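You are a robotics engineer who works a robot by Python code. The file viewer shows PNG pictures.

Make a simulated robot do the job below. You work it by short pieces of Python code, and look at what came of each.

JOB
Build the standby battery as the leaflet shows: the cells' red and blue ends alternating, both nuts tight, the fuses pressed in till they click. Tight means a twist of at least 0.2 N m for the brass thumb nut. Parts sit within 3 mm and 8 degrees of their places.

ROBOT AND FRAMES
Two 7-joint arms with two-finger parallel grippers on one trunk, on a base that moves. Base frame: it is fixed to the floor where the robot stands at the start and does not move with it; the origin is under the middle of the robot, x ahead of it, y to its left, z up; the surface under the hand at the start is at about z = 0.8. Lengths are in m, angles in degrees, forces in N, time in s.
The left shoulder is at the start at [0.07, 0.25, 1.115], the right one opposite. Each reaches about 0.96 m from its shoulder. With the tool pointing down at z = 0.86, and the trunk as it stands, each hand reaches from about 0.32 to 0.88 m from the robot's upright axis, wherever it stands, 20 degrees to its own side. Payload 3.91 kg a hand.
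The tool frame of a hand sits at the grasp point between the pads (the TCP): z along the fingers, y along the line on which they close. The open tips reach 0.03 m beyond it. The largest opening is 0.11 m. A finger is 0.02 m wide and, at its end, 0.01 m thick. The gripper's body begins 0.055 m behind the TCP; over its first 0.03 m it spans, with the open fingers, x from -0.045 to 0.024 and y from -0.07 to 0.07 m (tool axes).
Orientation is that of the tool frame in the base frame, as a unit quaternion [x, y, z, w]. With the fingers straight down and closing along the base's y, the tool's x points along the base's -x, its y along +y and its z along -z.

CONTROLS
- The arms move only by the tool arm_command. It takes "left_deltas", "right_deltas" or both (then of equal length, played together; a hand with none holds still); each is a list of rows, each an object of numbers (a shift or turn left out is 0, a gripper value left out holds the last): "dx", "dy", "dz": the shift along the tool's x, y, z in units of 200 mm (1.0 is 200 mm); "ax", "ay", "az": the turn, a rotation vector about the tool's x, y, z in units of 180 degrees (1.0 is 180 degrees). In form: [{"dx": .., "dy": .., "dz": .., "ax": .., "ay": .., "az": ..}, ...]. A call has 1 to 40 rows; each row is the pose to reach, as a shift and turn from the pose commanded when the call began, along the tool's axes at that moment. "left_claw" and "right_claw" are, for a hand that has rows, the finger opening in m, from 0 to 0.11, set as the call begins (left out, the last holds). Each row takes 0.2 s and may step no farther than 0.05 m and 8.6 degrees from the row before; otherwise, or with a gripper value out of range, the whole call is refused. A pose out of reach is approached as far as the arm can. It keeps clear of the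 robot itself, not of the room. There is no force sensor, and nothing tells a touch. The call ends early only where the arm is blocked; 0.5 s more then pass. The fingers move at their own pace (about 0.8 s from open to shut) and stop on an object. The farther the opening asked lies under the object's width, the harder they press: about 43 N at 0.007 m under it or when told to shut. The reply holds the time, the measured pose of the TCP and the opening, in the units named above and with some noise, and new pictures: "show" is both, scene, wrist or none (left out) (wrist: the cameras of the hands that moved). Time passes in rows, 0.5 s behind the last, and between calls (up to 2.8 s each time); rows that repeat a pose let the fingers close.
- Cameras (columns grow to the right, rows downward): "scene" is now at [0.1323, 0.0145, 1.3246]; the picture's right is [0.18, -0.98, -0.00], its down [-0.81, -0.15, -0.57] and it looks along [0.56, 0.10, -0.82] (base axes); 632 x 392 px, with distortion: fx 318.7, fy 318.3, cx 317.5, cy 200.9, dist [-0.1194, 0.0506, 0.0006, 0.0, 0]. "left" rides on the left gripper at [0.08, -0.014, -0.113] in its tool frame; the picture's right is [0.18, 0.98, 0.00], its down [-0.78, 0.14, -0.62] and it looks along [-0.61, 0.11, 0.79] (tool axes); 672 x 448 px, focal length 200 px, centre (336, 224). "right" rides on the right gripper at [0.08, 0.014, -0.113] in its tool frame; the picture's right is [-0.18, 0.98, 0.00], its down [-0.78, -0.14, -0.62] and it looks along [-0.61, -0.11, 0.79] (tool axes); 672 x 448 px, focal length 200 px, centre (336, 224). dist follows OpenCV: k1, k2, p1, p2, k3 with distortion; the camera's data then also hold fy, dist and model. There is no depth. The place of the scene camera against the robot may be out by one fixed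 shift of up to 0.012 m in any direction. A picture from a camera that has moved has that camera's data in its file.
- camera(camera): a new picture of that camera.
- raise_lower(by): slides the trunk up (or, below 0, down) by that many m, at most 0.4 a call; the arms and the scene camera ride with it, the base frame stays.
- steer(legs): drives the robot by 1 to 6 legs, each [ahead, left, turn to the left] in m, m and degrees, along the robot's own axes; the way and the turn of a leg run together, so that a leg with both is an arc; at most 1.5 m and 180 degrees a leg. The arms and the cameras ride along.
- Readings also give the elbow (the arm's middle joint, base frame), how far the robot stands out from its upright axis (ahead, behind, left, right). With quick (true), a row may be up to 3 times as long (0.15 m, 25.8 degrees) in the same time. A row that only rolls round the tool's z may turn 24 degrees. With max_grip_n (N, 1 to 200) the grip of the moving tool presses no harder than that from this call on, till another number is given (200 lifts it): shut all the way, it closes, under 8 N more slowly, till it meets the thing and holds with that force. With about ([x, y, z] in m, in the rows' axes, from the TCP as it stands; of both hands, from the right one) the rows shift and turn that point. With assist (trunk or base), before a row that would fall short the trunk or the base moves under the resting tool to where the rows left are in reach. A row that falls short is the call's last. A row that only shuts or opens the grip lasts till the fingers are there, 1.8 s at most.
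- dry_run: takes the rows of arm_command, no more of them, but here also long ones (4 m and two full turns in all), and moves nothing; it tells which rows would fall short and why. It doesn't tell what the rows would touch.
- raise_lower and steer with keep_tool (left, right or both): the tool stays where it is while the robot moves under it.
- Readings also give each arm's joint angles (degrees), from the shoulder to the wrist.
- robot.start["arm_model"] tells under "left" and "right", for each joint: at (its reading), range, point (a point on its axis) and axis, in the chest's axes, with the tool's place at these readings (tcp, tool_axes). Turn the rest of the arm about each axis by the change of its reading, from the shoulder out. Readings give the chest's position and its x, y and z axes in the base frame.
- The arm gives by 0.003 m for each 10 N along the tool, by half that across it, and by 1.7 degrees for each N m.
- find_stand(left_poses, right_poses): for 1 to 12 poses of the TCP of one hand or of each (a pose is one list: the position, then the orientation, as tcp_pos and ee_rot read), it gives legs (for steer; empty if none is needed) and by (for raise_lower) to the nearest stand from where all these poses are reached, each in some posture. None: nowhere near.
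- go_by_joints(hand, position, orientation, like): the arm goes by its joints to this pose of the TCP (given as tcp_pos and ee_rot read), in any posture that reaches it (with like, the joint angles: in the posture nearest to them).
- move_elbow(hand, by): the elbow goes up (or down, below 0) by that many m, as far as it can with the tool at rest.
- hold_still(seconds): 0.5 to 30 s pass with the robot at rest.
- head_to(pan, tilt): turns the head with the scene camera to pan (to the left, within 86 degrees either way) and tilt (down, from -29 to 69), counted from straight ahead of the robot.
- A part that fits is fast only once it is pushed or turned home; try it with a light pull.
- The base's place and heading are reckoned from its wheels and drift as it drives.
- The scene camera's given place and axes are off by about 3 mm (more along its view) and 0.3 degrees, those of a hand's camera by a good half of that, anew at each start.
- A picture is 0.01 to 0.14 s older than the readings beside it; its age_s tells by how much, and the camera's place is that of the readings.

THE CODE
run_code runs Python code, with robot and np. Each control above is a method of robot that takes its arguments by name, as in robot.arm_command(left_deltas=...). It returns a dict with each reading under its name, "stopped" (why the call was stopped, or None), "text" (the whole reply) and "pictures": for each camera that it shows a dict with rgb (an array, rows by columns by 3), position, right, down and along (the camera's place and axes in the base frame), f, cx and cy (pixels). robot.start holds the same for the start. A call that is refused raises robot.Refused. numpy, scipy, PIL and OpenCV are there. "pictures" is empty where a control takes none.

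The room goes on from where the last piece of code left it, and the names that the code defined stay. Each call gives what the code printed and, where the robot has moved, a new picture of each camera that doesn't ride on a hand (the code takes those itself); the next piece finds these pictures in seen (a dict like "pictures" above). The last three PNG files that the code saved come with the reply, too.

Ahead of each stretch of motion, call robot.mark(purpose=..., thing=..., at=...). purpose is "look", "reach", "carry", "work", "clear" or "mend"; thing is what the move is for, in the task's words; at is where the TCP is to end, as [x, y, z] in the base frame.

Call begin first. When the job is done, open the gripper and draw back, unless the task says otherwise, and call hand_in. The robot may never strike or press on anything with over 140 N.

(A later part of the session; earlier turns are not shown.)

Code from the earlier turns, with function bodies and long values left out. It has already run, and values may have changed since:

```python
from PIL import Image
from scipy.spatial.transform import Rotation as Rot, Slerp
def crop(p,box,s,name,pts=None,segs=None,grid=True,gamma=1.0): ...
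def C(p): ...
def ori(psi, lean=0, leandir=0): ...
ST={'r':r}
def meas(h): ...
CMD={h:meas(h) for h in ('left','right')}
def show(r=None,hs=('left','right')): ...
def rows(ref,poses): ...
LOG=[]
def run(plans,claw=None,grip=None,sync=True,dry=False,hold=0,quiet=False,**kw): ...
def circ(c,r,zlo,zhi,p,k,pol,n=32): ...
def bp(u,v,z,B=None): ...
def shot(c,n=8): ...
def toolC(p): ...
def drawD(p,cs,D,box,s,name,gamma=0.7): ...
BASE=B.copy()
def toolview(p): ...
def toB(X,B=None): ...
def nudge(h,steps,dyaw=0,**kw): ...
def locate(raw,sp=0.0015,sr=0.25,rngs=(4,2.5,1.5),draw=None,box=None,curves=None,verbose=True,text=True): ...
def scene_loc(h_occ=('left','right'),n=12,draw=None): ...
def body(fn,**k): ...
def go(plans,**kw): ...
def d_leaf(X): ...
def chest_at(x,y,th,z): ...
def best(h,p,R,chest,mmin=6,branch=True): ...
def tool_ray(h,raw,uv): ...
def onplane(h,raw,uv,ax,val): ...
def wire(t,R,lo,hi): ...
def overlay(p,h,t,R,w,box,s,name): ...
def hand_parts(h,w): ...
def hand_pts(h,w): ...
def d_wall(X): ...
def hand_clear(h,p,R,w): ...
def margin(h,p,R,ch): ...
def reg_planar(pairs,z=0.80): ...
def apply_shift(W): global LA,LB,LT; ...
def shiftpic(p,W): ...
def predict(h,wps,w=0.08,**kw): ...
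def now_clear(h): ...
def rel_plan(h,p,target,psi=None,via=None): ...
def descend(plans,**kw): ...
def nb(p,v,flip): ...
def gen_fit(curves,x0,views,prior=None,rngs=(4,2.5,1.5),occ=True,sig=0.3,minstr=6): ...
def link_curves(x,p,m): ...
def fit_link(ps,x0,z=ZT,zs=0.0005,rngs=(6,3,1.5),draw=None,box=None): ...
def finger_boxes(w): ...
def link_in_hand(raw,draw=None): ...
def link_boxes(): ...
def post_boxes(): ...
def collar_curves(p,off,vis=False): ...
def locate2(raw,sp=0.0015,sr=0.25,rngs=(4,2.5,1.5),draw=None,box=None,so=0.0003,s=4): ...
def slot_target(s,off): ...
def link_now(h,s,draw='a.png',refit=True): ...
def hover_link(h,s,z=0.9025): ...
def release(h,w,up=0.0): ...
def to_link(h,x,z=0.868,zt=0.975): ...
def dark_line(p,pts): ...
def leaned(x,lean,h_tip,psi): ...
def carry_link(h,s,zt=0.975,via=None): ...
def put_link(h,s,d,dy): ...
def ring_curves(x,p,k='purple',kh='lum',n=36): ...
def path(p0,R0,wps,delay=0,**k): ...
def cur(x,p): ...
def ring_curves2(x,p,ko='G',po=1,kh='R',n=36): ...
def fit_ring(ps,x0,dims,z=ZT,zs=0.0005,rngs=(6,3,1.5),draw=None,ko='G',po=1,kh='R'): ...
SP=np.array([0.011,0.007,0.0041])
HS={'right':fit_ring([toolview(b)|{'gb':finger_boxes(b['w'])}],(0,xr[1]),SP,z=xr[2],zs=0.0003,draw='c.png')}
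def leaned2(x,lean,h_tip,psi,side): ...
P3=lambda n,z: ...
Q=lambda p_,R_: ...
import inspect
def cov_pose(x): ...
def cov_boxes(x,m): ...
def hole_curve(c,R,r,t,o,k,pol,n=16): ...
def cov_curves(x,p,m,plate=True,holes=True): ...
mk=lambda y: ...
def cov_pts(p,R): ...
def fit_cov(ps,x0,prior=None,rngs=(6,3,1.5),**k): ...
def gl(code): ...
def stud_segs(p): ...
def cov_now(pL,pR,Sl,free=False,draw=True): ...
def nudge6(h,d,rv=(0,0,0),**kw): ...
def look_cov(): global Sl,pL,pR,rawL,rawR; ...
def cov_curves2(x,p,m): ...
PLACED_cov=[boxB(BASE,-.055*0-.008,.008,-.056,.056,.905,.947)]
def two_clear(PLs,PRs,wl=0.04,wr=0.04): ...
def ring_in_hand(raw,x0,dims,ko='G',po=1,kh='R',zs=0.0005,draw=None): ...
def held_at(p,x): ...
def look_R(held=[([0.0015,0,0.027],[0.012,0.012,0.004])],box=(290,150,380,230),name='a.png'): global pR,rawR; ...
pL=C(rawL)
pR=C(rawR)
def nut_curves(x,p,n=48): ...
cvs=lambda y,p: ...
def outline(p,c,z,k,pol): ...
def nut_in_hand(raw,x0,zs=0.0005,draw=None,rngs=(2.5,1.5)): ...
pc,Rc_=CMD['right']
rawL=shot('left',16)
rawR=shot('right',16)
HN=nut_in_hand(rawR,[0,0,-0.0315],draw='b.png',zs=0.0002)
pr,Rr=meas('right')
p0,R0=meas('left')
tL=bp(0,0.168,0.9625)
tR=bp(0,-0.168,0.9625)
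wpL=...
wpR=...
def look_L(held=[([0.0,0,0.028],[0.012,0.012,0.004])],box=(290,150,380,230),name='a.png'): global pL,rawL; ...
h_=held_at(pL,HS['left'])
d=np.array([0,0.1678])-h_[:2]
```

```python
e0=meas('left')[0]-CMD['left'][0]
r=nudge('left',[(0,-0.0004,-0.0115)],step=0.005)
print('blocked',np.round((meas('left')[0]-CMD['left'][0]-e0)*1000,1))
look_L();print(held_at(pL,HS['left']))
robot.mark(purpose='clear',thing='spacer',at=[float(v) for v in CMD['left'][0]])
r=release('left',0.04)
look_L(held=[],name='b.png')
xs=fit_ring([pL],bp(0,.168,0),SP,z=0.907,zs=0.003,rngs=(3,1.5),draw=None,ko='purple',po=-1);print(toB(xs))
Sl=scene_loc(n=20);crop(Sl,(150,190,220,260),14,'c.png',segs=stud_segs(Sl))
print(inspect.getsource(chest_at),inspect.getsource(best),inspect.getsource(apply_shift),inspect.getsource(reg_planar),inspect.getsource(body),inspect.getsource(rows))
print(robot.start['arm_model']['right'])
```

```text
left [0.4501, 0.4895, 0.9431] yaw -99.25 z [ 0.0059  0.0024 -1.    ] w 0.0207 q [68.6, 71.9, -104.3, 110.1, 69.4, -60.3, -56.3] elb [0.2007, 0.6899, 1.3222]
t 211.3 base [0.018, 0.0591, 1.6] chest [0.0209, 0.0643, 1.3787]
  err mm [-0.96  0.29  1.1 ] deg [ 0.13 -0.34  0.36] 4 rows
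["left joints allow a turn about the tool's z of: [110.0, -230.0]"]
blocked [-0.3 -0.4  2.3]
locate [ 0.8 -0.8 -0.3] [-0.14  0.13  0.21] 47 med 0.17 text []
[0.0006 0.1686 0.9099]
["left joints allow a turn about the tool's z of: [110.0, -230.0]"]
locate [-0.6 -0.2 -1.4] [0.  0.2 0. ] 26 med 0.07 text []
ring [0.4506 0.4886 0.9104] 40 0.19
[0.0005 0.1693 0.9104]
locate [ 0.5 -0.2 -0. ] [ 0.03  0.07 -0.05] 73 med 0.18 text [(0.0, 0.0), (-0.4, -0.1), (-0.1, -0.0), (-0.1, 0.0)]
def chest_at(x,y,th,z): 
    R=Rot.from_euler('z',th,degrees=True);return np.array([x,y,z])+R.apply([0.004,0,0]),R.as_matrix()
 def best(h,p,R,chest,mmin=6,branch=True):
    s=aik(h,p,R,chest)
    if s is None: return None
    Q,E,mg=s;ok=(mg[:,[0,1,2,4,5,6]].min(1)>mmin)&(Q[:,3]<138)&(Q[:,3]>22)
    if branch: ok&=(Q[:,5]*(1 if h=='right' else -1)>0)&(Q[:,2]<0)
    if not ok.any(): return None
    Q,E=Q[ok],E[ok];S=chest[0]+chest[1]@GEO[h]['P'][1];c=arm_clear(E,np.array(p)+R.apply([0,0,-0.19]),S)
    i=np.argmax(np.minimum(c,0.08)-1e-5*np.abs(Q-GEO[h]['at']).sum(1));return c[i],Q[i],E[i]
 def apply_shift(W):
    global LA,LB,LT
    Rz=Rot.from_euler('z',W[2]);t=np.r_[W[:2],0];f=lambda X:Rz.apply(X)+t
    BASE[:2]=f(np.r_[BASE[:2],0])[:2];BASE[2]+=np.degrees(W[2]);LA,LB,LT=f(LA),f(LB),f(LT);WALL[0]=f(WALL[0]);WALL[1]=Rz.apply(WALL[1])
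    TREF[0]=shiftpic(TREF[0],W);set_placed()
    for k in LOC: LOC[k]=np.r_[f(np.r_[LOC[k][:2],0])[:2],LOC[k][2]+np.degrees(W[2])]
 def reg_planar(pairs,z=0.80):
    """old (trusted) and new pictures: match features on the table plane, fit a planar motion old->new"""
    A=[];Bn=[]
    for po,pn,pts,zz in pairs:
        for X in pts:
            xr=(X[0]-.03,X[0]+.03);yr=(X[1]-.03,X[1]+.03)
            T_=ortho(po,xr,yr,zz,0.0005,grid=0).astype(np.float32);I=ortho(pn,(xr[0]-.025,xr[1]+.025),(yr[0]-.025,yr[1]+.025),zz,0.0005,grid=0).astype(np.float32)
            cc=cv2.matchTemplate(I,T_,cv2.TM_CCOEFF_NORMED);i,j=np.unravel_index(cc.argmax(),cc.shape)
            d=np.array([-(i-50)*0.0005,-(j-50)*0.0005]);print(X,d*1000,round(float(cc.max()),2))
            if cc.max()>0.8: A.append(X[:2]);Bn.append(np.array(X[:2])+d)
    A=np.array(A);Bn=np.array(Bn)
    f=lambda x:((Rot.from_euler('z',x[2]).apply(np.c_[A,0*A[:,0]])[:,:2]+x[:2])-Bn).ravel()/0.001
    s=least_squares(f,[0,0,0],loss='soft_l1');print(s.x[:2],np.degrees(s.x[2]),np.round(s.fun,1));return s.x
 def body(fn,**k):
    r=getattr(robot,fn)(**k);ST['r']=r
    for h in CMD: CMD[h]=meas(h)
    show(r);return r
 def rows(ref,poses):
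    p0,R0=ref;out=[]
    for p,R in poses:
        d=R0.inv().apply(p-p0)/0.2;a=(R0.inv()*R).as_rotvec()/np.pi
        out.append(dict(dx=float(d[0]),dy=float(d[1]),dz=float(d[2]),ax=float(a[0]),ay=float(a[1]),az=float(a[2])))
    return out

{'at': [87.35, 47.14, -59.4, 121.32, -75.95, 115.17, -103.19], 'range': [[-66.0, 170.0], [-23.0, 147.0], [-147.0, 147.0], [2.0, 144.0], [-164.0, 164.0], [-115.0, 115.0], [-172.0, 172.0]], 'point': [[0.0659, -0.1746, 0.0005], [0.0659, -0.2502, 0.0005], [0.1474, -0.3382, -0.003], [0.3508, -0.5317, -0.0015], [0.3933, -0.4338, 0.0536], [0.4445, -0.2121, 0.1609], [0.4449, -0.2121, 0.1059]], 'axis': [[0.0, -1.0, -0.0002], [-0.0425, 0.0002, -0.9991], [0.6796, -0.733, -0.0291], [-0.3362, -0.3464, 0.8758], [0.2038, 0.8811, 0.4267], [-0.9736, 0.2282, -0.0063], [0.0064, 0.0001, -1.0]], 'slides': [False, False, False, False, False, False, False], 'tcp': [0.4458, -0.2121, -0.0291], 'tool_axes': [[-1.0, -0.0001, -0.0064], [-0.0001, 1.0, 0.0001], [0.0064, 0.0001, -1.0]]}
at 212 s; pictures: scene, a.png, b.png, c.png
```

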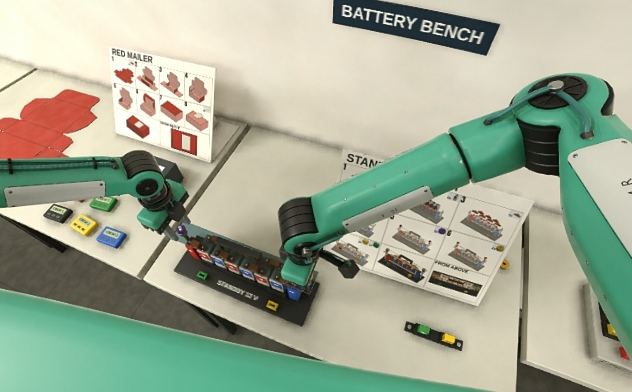

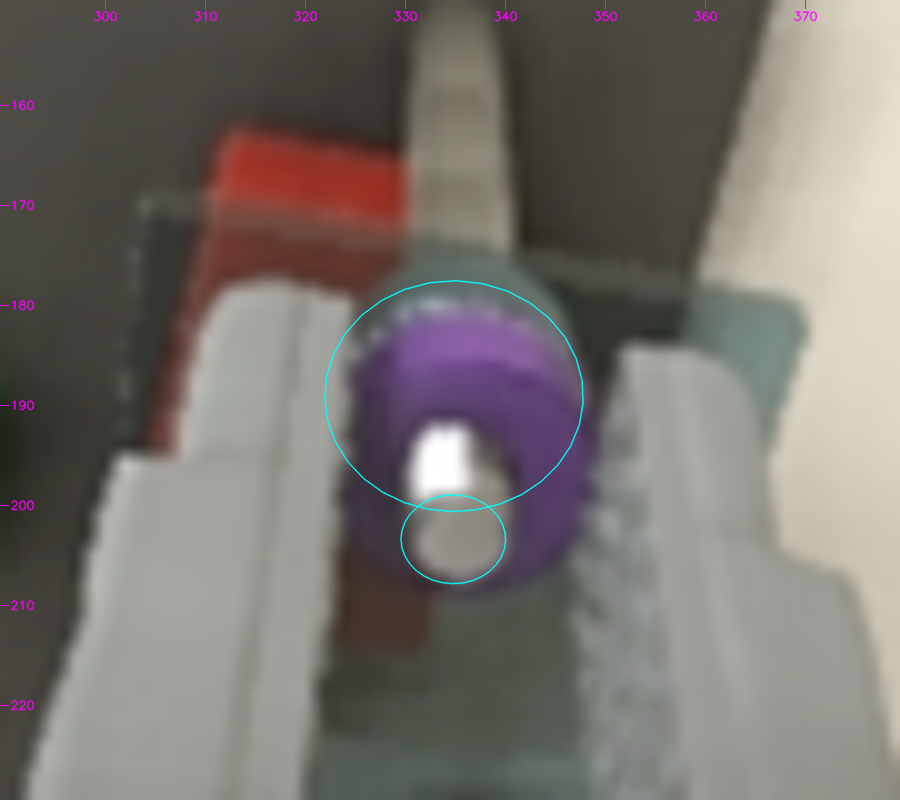

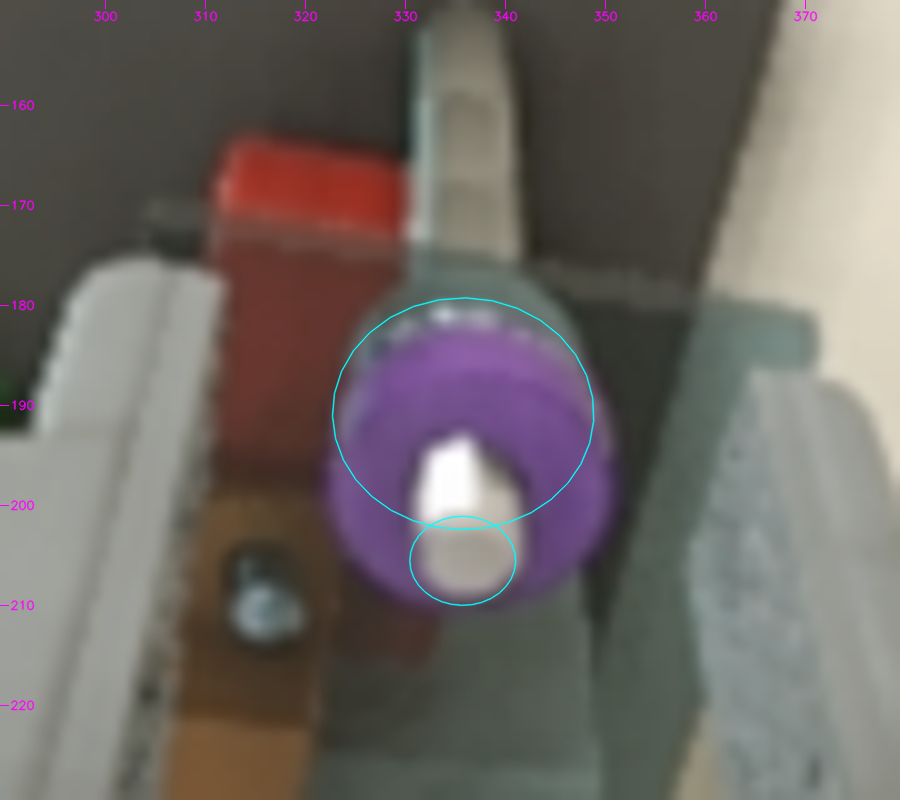

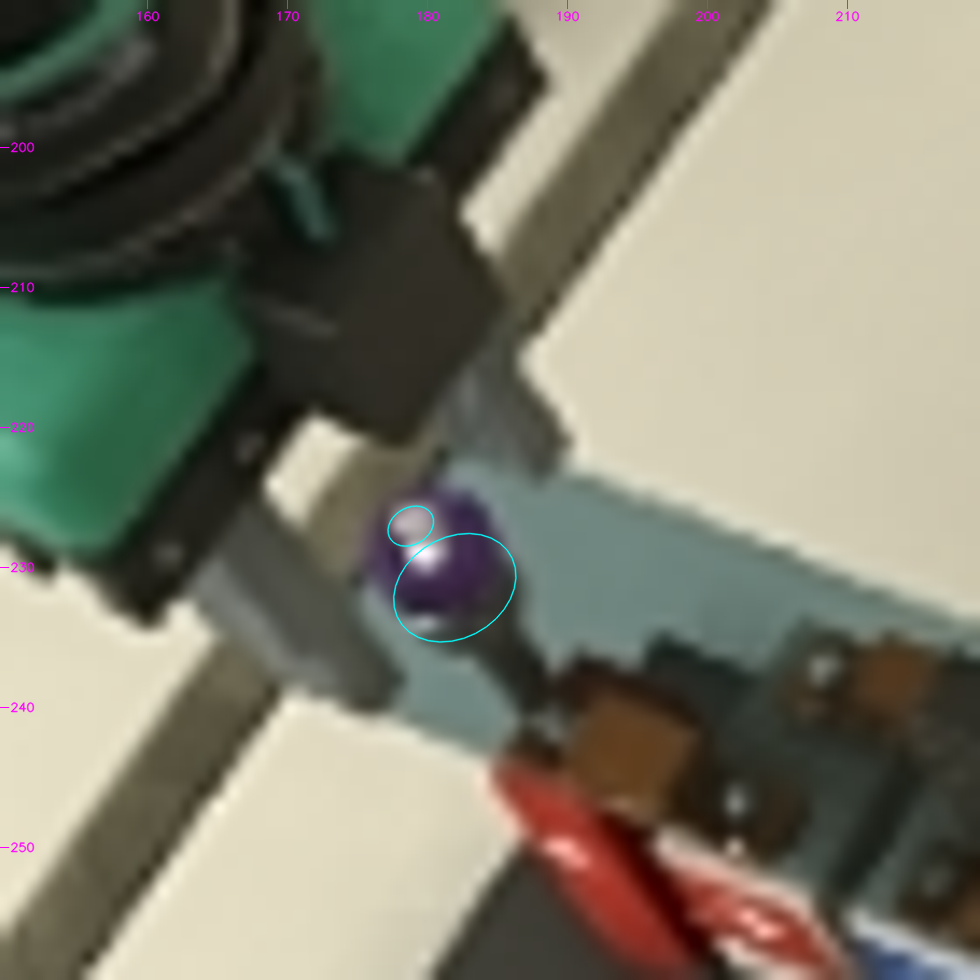

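```python
p0,R0=meas('left')
park=np.array([0.27,0.58,1.08])
wpL=[(p0+[0,0,0.06],R0),(park,ori(-60))]
predict('left',wpL,0.04,step=0.045)
robot.mark(purpose='clear',thing='spacer',at=[float(v) for v in park])
r=go({'left':wpL},step=0.045)
NH=[([0,0,0.027],[0.014,0.014,0.005])]
look_R(held=NH,name='a.png');HN2=nut_in_hand(rawR,HN,draw='b.png',zs=0.0001);print(held_at(pR,HN2),toolC(pR)[1].as_matrix()[:,2],meas('right'),CMD['right'][0])
crop(pR,(220,0,470,250),4,'c.png',gamma=0.8)
```

```text
[0.45  0.489 0.964] [  70.   73. -103.  112.   71.  -63.  -56.] 0 [0.2  0.7  1.33] arm 373 hand (339, 447)
[0.439 0.495 1.002] [  73.   77. -102.  116.   73.  -67.  -56.] 0 [0.17 0.7  1.34] arm 395 hand (358, 458)
[0.408 0.51  1.019] [  74.   83. -101.  121.   73.  -68.  -50.] 0 [0.13 0.71 1.35] arm 427 hand (390, 488)
[0.375 0.527 1.033] [  74.   90. -101.  125.   73.  -68.  -46.] 0 [0.09 0.72 1.37] arm 463 hand (423, 523)
[0.342 0.544 1.048] [  74.   96. -101.  128.   74.  -68.  -42.] 0 [0.05 0.72 1.38] arm 499 hand (458, 558)
[0.308 0.561 1.063] [  74.  103. -100.  131.   75.  -68.  -40.] 0 [-0.    0.71  1.39] arm 535 hand (493, 594)
[0.282 0.574 1.075] [  74.  109. -100.  133.   76.  -69.  -38.] 0 [-0.04  0.7   1.4 ] arm 565 hand (523, 624)
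[0.27 0.58 1.08] [  74.  112. -100.  133.   77.  -69.  -38.] 0 [-0.05  0.69  1.41] arm 578 hand (536, 637)
left [0.2726, 0.5825, 1.0801] yaw -60.41 z [-0.0037 -0.0025 -1.    ] w 0.0403 q [72.9, 111.4, -98.9, 132.7, 77.3, -67.7, -38.7] elb [-0.0543, 0.6872, 1.4167]
t 214.0 base [0.018, 0.059, 1.6] chest [0.0212, 0.0634, 1.3817]
  err mm [2.6 2.5 0.1] deg [-0.14  0.21 -0.41] 8 rows
["left joints allow a turn about the tool's z of: [130.0, -210.0]"]
locate [ 0.6  0.6 -2.3] [ 0.05  0.13 -0.08] 40 med 0.15 text []
nut in hand [ -0.01   0.79 -28.95] 55 0.38
[ 0.0008 -0.1661  0.9315] [ 0.0074  0.0041 -1.    ] (array([0.3947, 0.157 , 0.9612]), Rotation.from_matrix(array([[-0.1439, -0.9895,  0.0117],
                            [-0.9896,  0.144 ,  0.0048],
                            [-0.0065, -0.0109, -0.9999]]))) [0.3938 0.1561 0.9625]
at 214 s; pictures: scene, a.png, b.png, c.png
```

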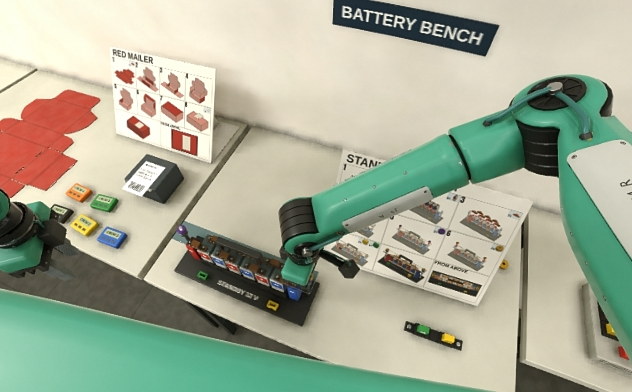

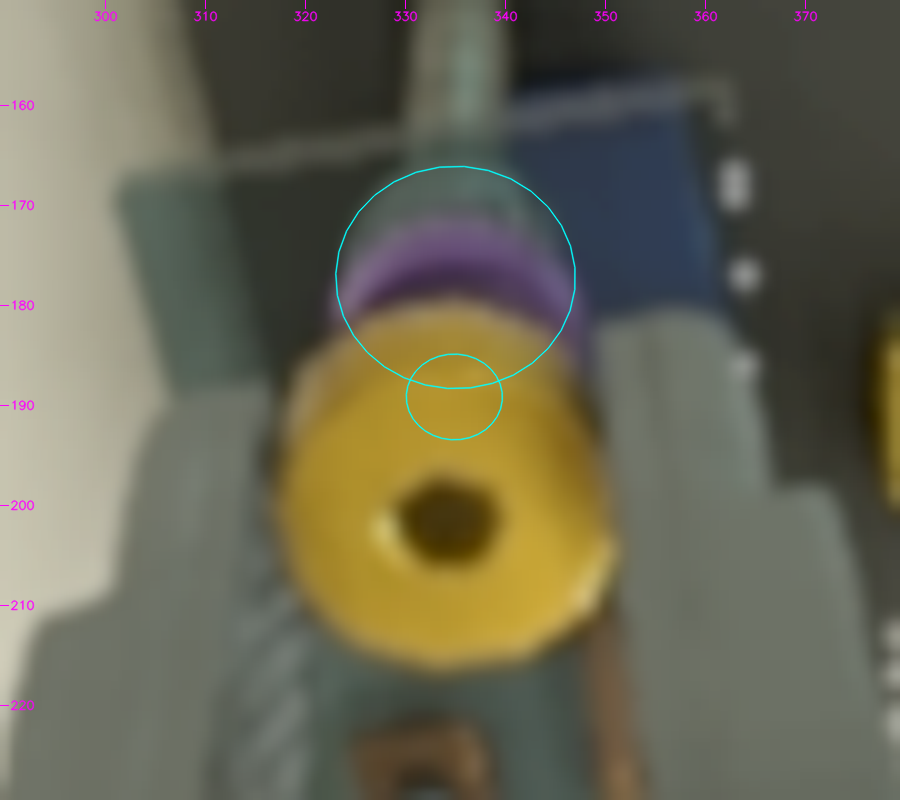

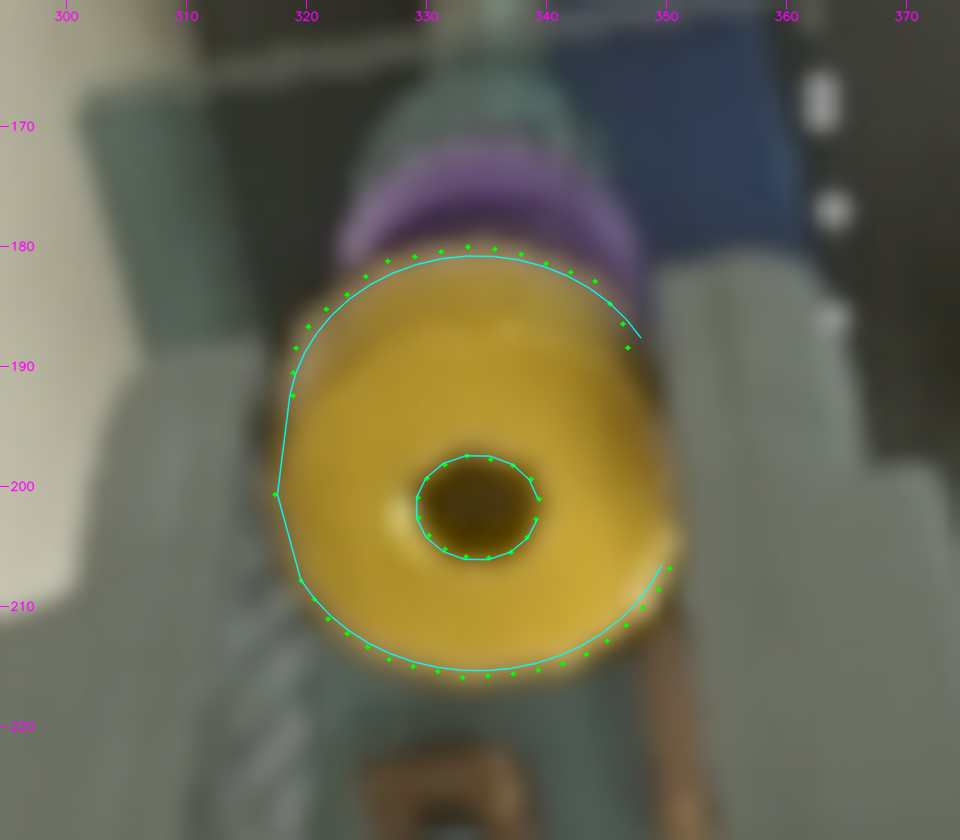

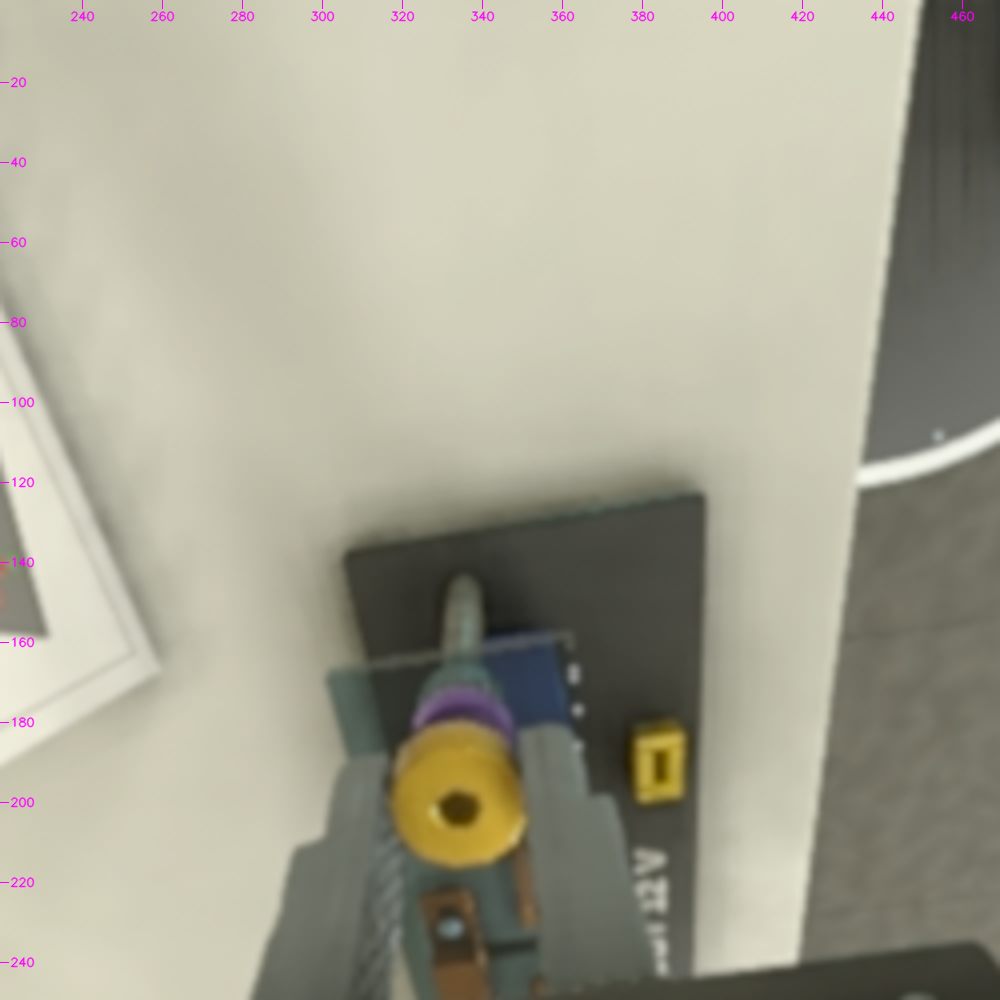

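```python
ZS=0.909
def spacer_in_tool(raw,ztcp,x0=(0,0),nut=None,draw=None,rngs=(4,2.5,1.5)):
    tv=toolview(raw);gb=finger_boxes(raw['w']);z=ZS-ztcp
    def cv(x,p):
        o=circ(np.r_[x[:2],0],0.011,z,z+0.007,p,'purple',-1,n=64);ok=np.ones(64,bool)
        if nut is not None:
            for zz in np.linspace(nut[2],nut[2]+0.01,5):
                v=o[0]-p['position'];Y=p['position']+v*((zz-p['position'][2])/v[:,2])[:,None];ok&=np.hypot(*(Y[:,:2]-nut[:2]).T)>0.0152
        return [('o',)+o+(ok,)]
    x,info=gen_fit(cv,np.array(x0,float),[tv|{'gb':gb}],rngs=rngs,minstr=2);print('spacer in tool',np.round(x*1000,2),round(z*1000,1),info['n'],info['med'])
    if draw: drawD(tv,cv(x,tv),info['Ds'][0],(300,150,370,220),12,draw,gamma=.8)
    return np.r_[x,z]
zt=meas('right')[0][2]-0.0005
xsp=spacer_in_tool(rawR,zt,nut=HN,draw='a.png');spacer_in_tool(rawR,zt-0.001,nut=HN)
R=toolC(C(rawR))[1];Rv=R*ori(-90).inv();up=Rv.inv().apply([0,0,1]);print('vertical in toolview',up)
tip=xsp+up*(0.0245-0.009);print('stud tip in toolview',tip*1000,'nut',HN*1000,'to move (u,v,z)',Rot.from_euler('z',-BASE[2],degrees=True).apply(Rv.apply(tip-HN))*1000)
pz=locate(rawR,text=True,draw='b.png',box=(270,100,420,250))
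```

```text
spacer in tool [0.77 0.44] -51.7 29 0.17
spacer in tool [0.84 0.85] -50.7 29 0.16
vertical in toolview [-0.0091 -0.0046  0.9999]
stud tip in toolview [  0.6325   0.3657 -36.2008] nut [ -0.4028  -0.7795 -31.3793] to move (u,v,z) [-0.9637 -1.1472 -4.8358]
locate [ 0.6  0.6 -2.3] [ 0.05  0.13 -0.08] 40 med 0.15 text []
at 214 s; pictures: a.png, b.png
```

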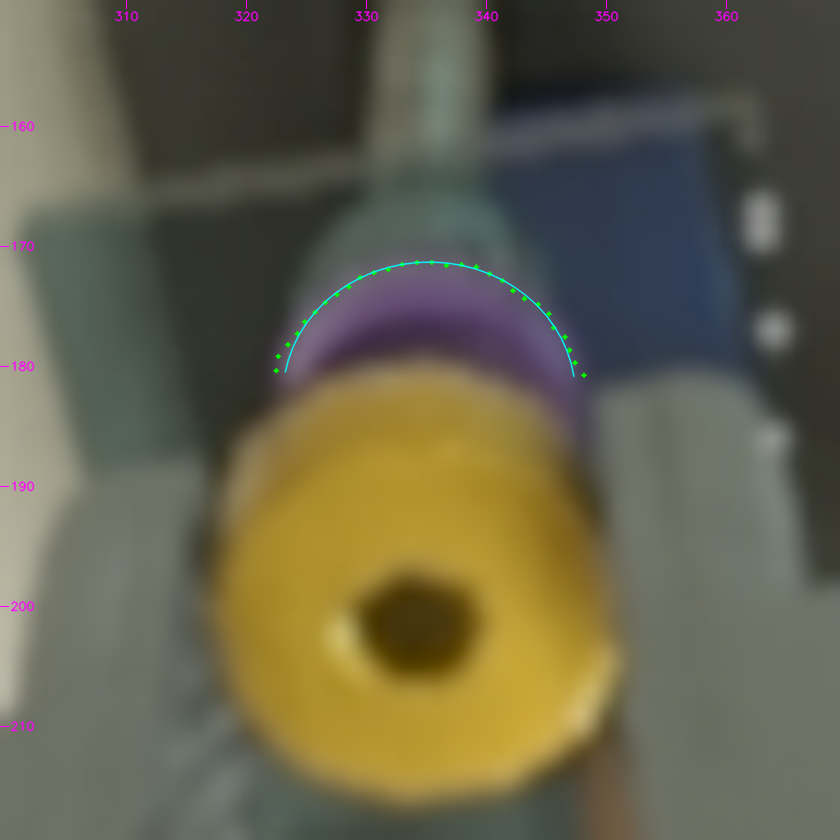

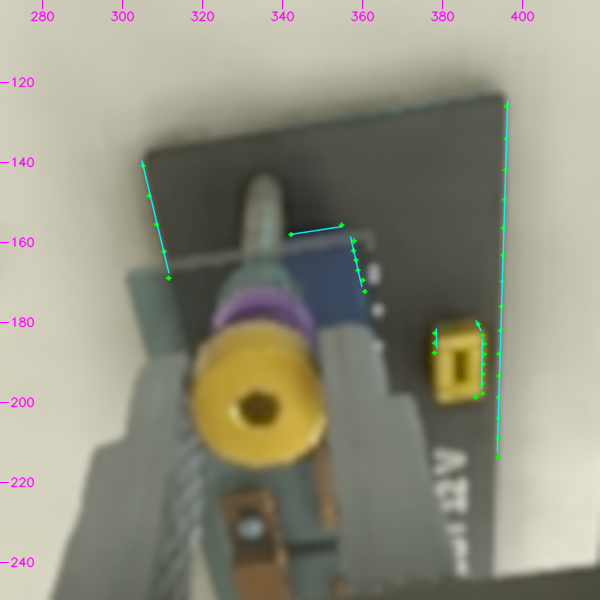

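```python
robot.mark(purpose='carry',thing='brass thumb nut',at=[float(v) for v in bp(0,-0.168,0.955)])
def nut_look(nut=None,zb=0.0005,draw='a.png'):
    global rawR
    rawR=shot('right',16);nut=HN if nut is None else nut
    zt=meas('right')[0][2]-zb;xsp=spacer_in_tool(rawR,zt,nut=nut,draw=draw)
    R=toolC(C(rawR))[1];Rv=R*ori(-90).inv();up=Rv.inv().apply([0,0,1]);tip=xsp+up*(0.0245-0.009)
    d=Rot.from_euler('z',-BASE[2],degrees=True).apply(Rv.apply(tip-nut));print('to move (u,v,z)',np.round(d*1000,2),'z meas-cmd',round((meas('right')[0]-CMD['right'][0])[2]*1000,1));return d
r=nudge('right',[(-0.001,-0.0011,-0.0025)]);d=nut_look()
if np.hypot(*d[:2])<0.0012:
    r=nudge('right',[(0.7*d[0],0.7*d[1],d[2]-0.002)],step=0.002);d=nut_look(draw='b.png')
```

```text
right [0.3921, 0.1561, 0.9599] yaw 81.65 z [ 0.0117  0.0048 -0.9999] w 0.025 q [84.8, -1.1, -121.9, 104.0, -105.1, 60.8, -149.4] elb [0.4905, -0.1522, 1.3354]
t 214.4 base [0.0179, 0.059, 1.7] chest [0.021, 0.0633, 1.3817]
  err mm [-0.54  0.92 -0.1 ] deg [ 0.28 -0.67 -0.35] 1 rows
["right joints allow a turn about the tool's z of: [360.0, -20.0]"]
spacer in tool [-0.61 -0.5 ] -50.4 28 0.23
to move (u,v,z) [ 0.39 -0.2  -3.52] z meas-cmd -0.1
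right [0.3933, 0.1554, 0.9566] yaw 81.72 z [ 0.0117  0.0048 -0.9999] w 0.0245 q [84.6, -1.1, -122.1, 103.8, -105.3, 60.6, -149.6] elb [0.4892, -0.1498, 1.3331]
t 215.5 base [0.0179, 0.059, 1.6] chest [0.0203, 0.0643, 1.3821]
  err mm [0.42 0.4  2.12] deg [ 0.28 -0.67 -0.28] 5 rows
["right joints allow a turn about the tool's z of: [360.0, -20.0]"]
spacer in tool [-0.44 -1.35] -47.1 21 0.14
to move (u,v,z) [ 0.19  0.67 -0.22] z meas-cmd 2.1
at 216 s; pictures: scene, a.png, b.png
```

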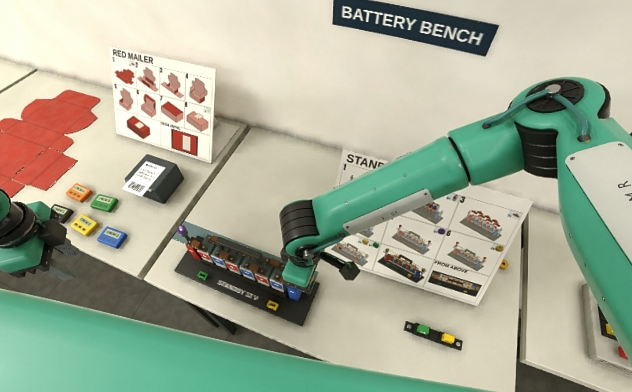

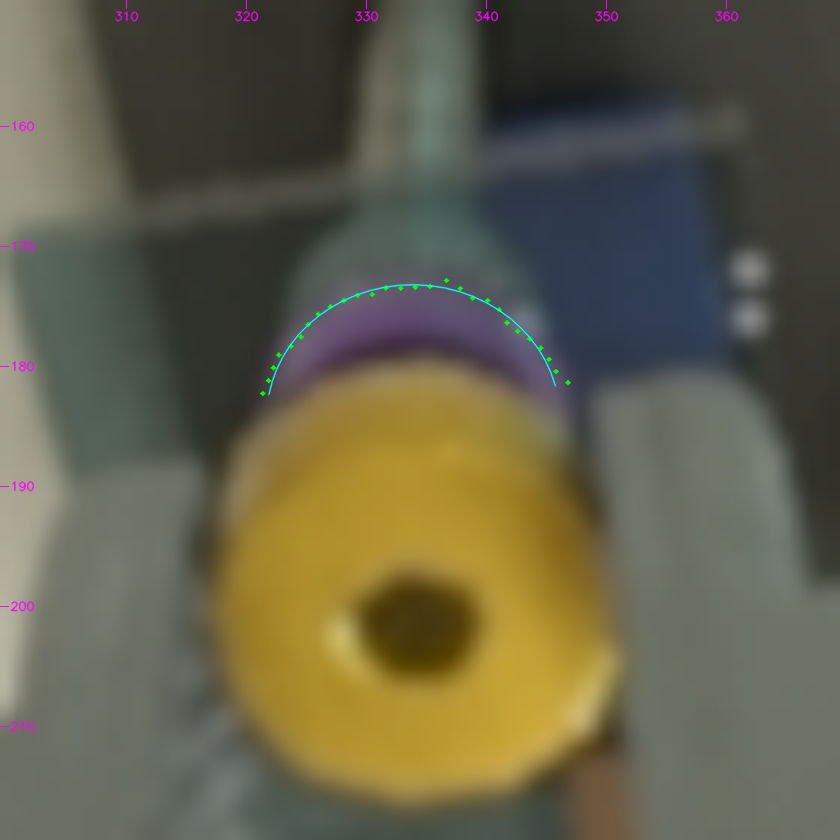

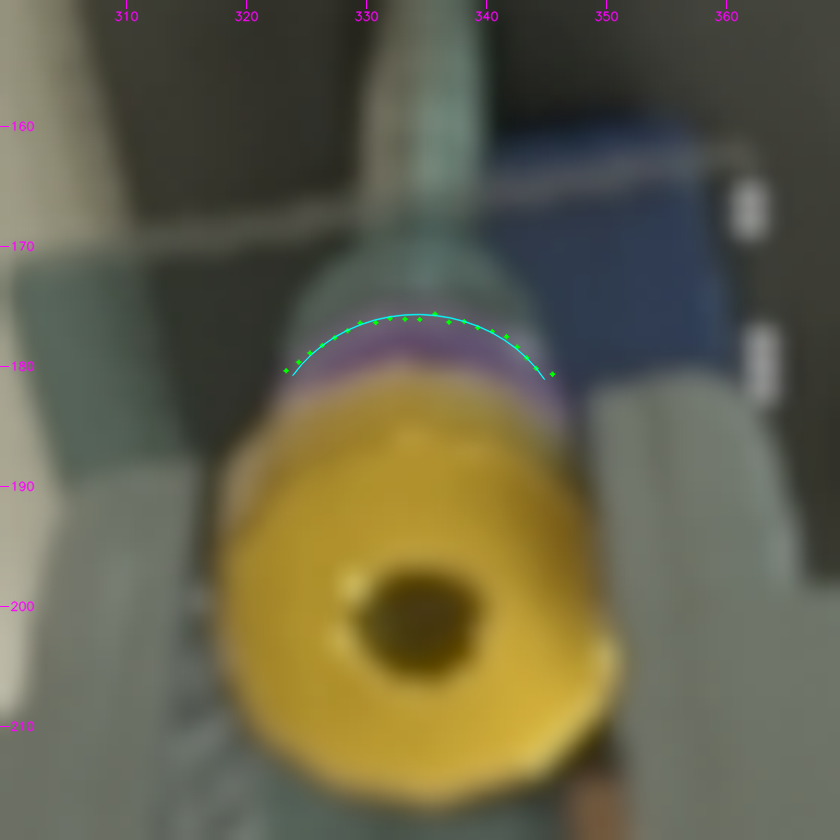

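```python
def roll(h,total,dz=0.0,about=None,step=23.8,claw=None,grip=None,ramp=(0.45,0.8),tail=(0.7,0.35),pre=0,post=0,shift=(0,0,0),quick=False,quiet=False):
    """turn about the tool's z (positive: clockwise from above); dz: way along the tool's z; shift: base-frame shift spread over the turn"""
    n=0
    while True:
        w=np.array(list(ramp)+[1.0]*n+list(tail)) if abs(total)>step*0.8 else np.ones(1+n)
        if w.sum()*step>=abs(total): break
        n+=1
    f=np.r_[np.zeros(pre),np.cumsum(w)/w.sum(),np.ones(post)];p0,R0=CMD[h];sh=R0.inv().apply(shift)
    rw=[{k:float(v) for k,v in dict(az=total*s/180,dx=sh[0]*s/0.2,dy=sh[1]*s/0.2,dz=(dz+sh[2])*s/0.2).items() if v!=0 or k=='az'} for s in f]
    args={h+'_deltas':rw}
    if about is not None: args['about']=[float(v) for v in about]
    if claw is not None: args[h+'_claw']=float(claw)
    if grip: args['max_grip_n']=grip
    if quick: args['quick']=True
    r=robot.arm_command(**args);ST['r']=r
    Rn=R0*Rot.from_euler('z',total,degrees=True);ab=np.zeros(3) if about is None else np.array(about,float)
    CMD[h]=(p0+R0.apply(ab+[0,0,dz])+np.array(shift)-Rn.apply(ab),Rn);LOG.append((r['time_s'],{h:CMD[h]},r))
    if not quiet:
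        show(r,[h]);p,R=meas(h);print('  err mm',np.round((p-CMD[h][0])*1000,2),'deg',np.round(np.degrees((R*CMD[h][1].inv()).as_rotvec()),2),len(rw),'rows',r['stopped'])
        print([l for l in r['text'].split('\n') if l.split(':')[0] not in robot.start])
    return r
robot.mark(purpose='work',thing='brass thumb nut',at=[float(v) for v in bp(0,-0.168,0.947)])
AB=[HN[1],HN[0]*0.6,0.0]
try: r=roll('right',150,about=AB)
except robot.Refused as e:
    print('refused',e);r=roll('right',150,about=AB,quick=True)
d=nut_look();crop(toolview(rawR),(270,130,400,250),7,'b.png',gamma=0.8)
```

```text
right [0.3951, 0.1579, 0.9575] yaw -68.24 z [ 0.0044 -0.0006 -1.    ] w 0.0245 q [68.7, 5.7, -106.0, 103.0, -115.6, 78.5, -7.2] elb [0.4666, -0.2006, 1.2295]
t 217.7 base [0.0179, 0.059, 1.6] chest [0.02, 0.0643, 1.382]
  err mm [1.94 1.35 3.02] deg [-0.03 -0.25 -0.24] 9 rows None
["right joints allow a turn about the tool's z of: [220.0, -170.0]"]
spacer in tool [-1.22 -1.39] -48.0 23 0.24
to move (u,v,z) [-0.3  -1.   -1.12] z meas-cmd 3.0
at 218 s; pictures: scene, a.png, b.png
```

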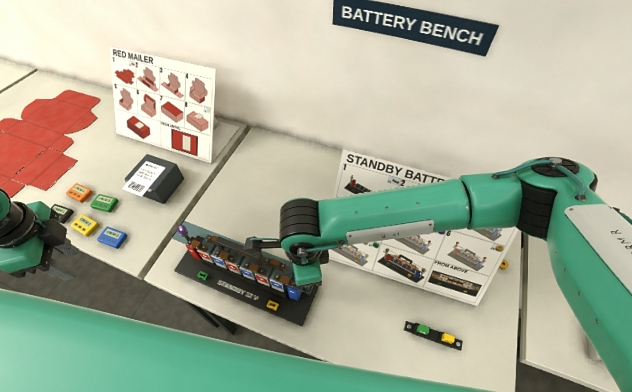

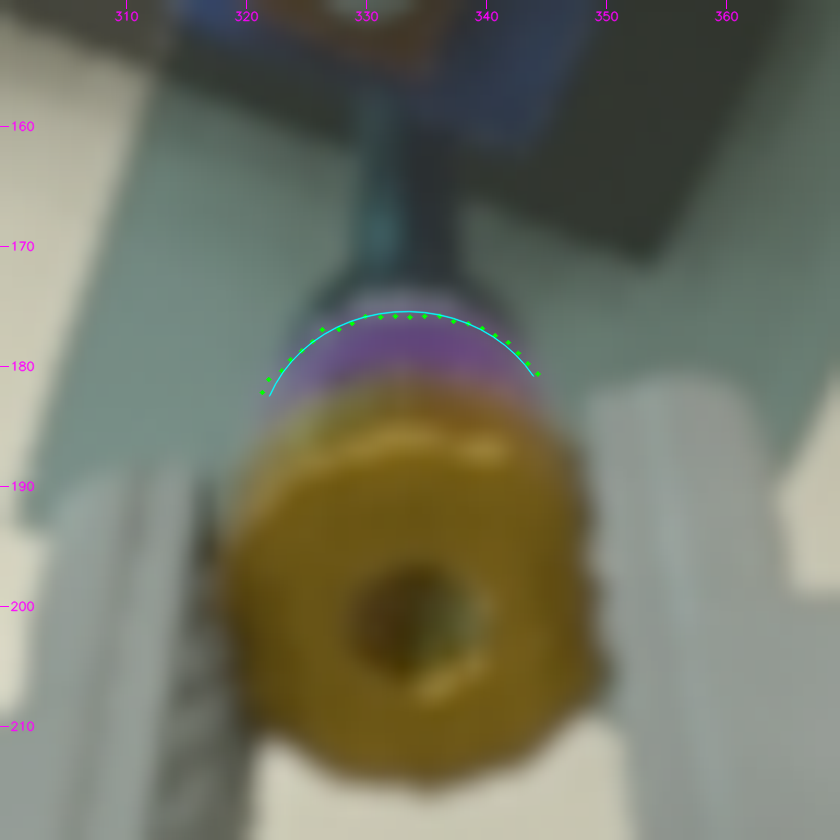

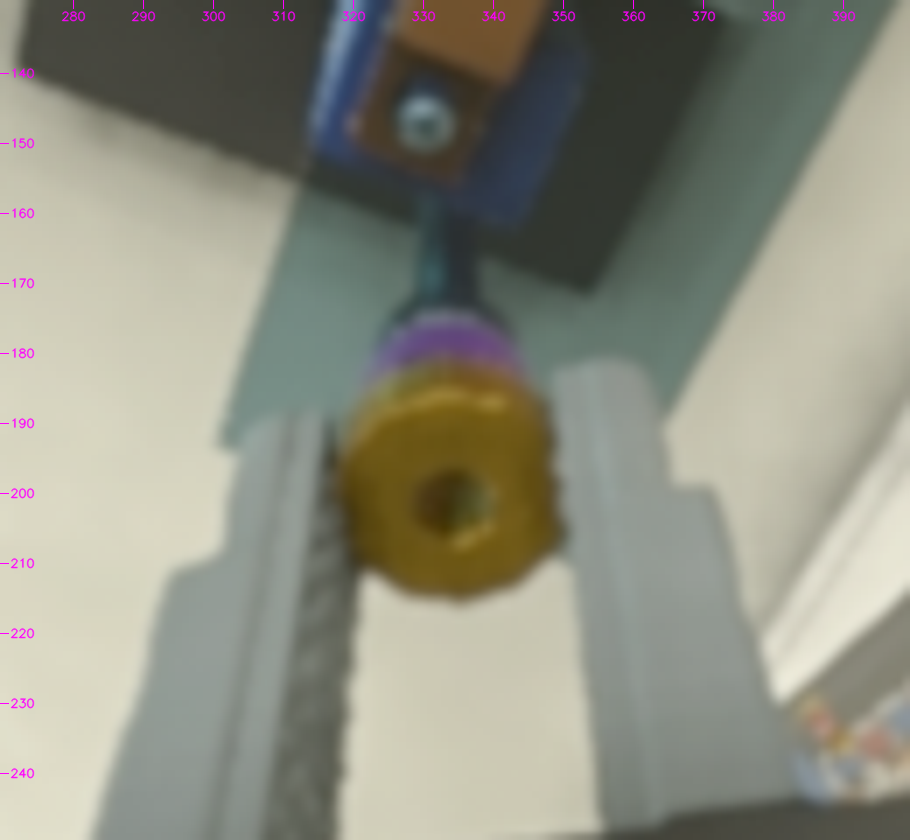

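```python
r=roll('right',165,about=AB)
d=nut_look();crop(toolview(rawR),(270,110,400,250),7,'b.png',gamma=0.8)
rawR['held']=NH;pR=locate(rawR,text=True);print(toolC(pR)[0],held_at(pR,HN))
```

```text
right [0.394, 0.1554, 0.9564] yaw 127.28 z [ 0.0072 -0.008  -0.9999] w 0.0245 q [42.9, 7.3, -80.2, 103.3, -136.1, 101.3, 141.5] elb [0.3712, -0.2128, 1.0902]
t 219.9 base [0.0179, 0.059, 1.6] chest [0.0195, 0.0626, 1.3818]
  err mm [0.49 0.43 1.92] deg [-0.46 -0.41  0.28] 9 rows None
["right joints allow a turn about the tool's z of: [50.0, -340.0]"]
spacer in tool [-0.74 -1.59] -46.9 19 0.2
to move (u,v,z) [-0.24  0.7  -0.03] z meas-cmd 1.9
locate [ 1.1 -0.2  0. ] [-0.08 -0.08 -0.1 ] 15 med 0.25 text []
[0.3946 0.155  0.9589] [ 0.001  -0.1684  0.9275]
at 220 s; pictures: scene, a.png, b.png
```

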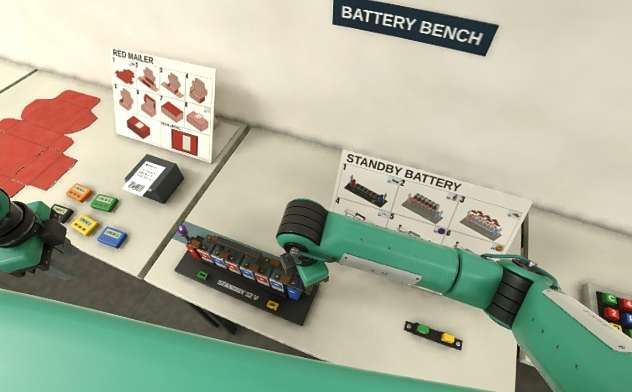

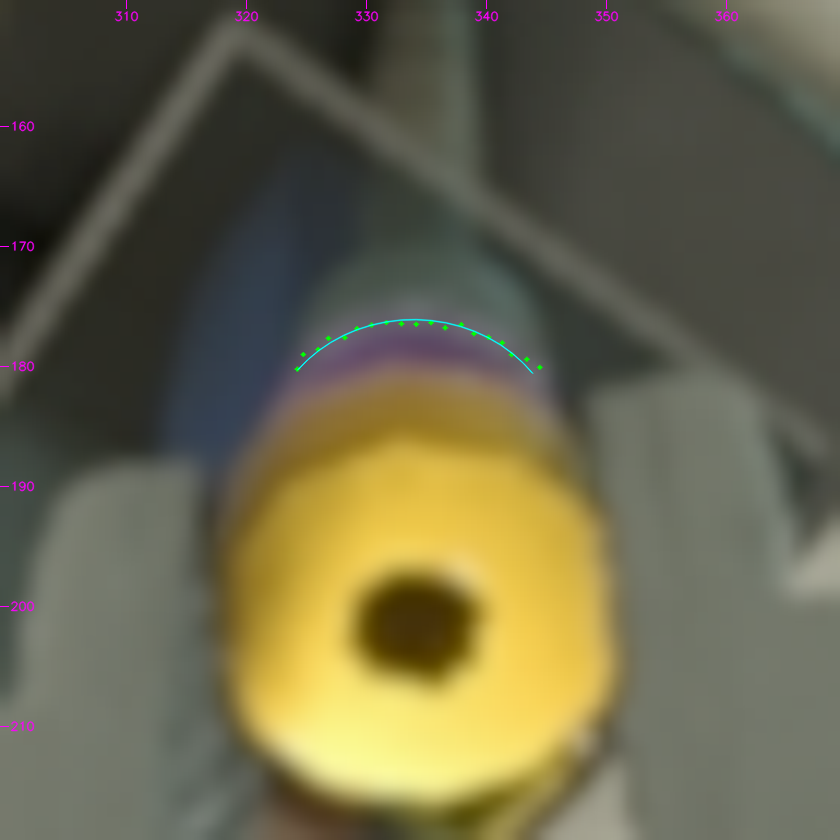

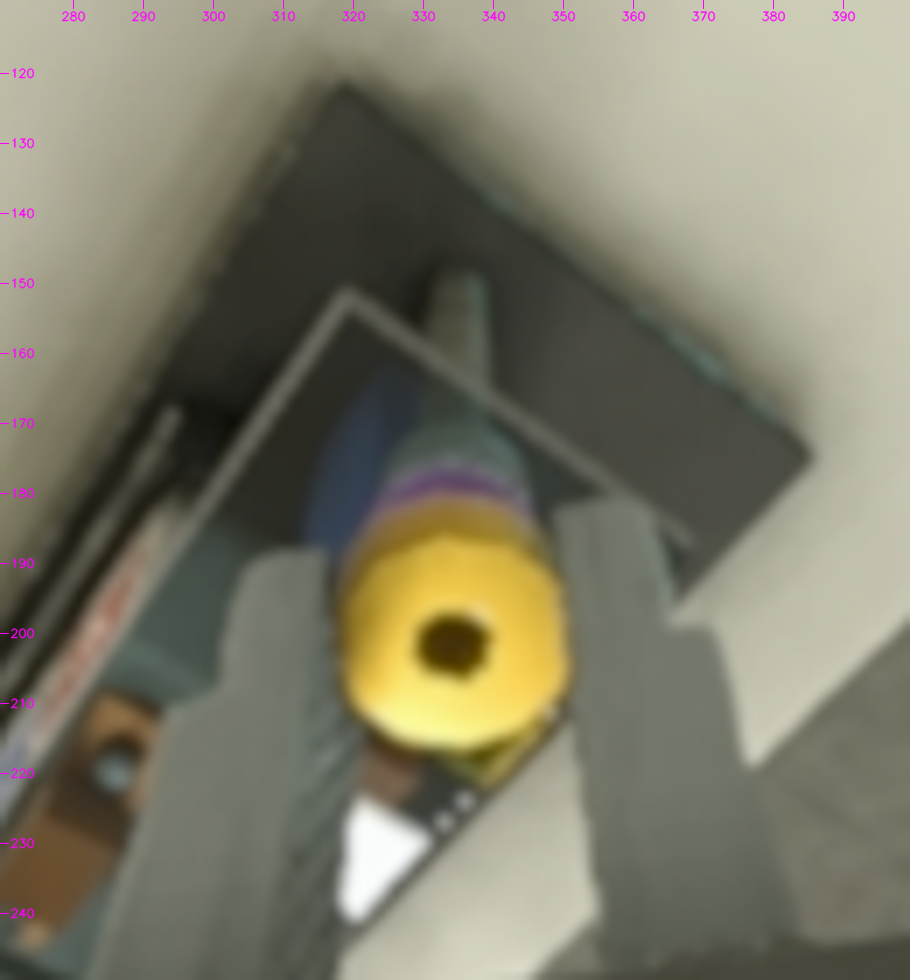

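```python
raw0=rawR
r=nudge('right',[(0,0,0.0042)],step=0.003)
d=nut_look()
Image.fromarray(np.hstack([crop(toolview(raw0),(290,130,380,230),7,None),crop(toolview(rawR),(290,130,380,230),7,None)])).save('b.png')
```

```text
right [0.3946, 0.1552, 0.9574] yaw 127.13 z [ 0.0027 -0.008  -1.    ] w 0.0245 q [43.0, 7.2, -80.2, 103.4, -136.0, 101.4, 141.6] elb [0.3712, -0.2128, 1.0902]
t 220.6 base [0.0179, 0.0591, 1.6] chest [0.0207, 0.0632, 1.3811]
  err mm [ 1.09  0.23 -1.28] deg [-0.46 -0.15  0.13] 2 rows
["right joints allow a turn about the tool's z of: [50.0, -340.0]"]
spacer in tool [-0.32 -1.57] -47.9 22 0.17
to move (u,v,z) [-0.53  0.39 -1.03] z meas-cmd -1.3
at 221 s; pictures: scene, a.png, b.png
```

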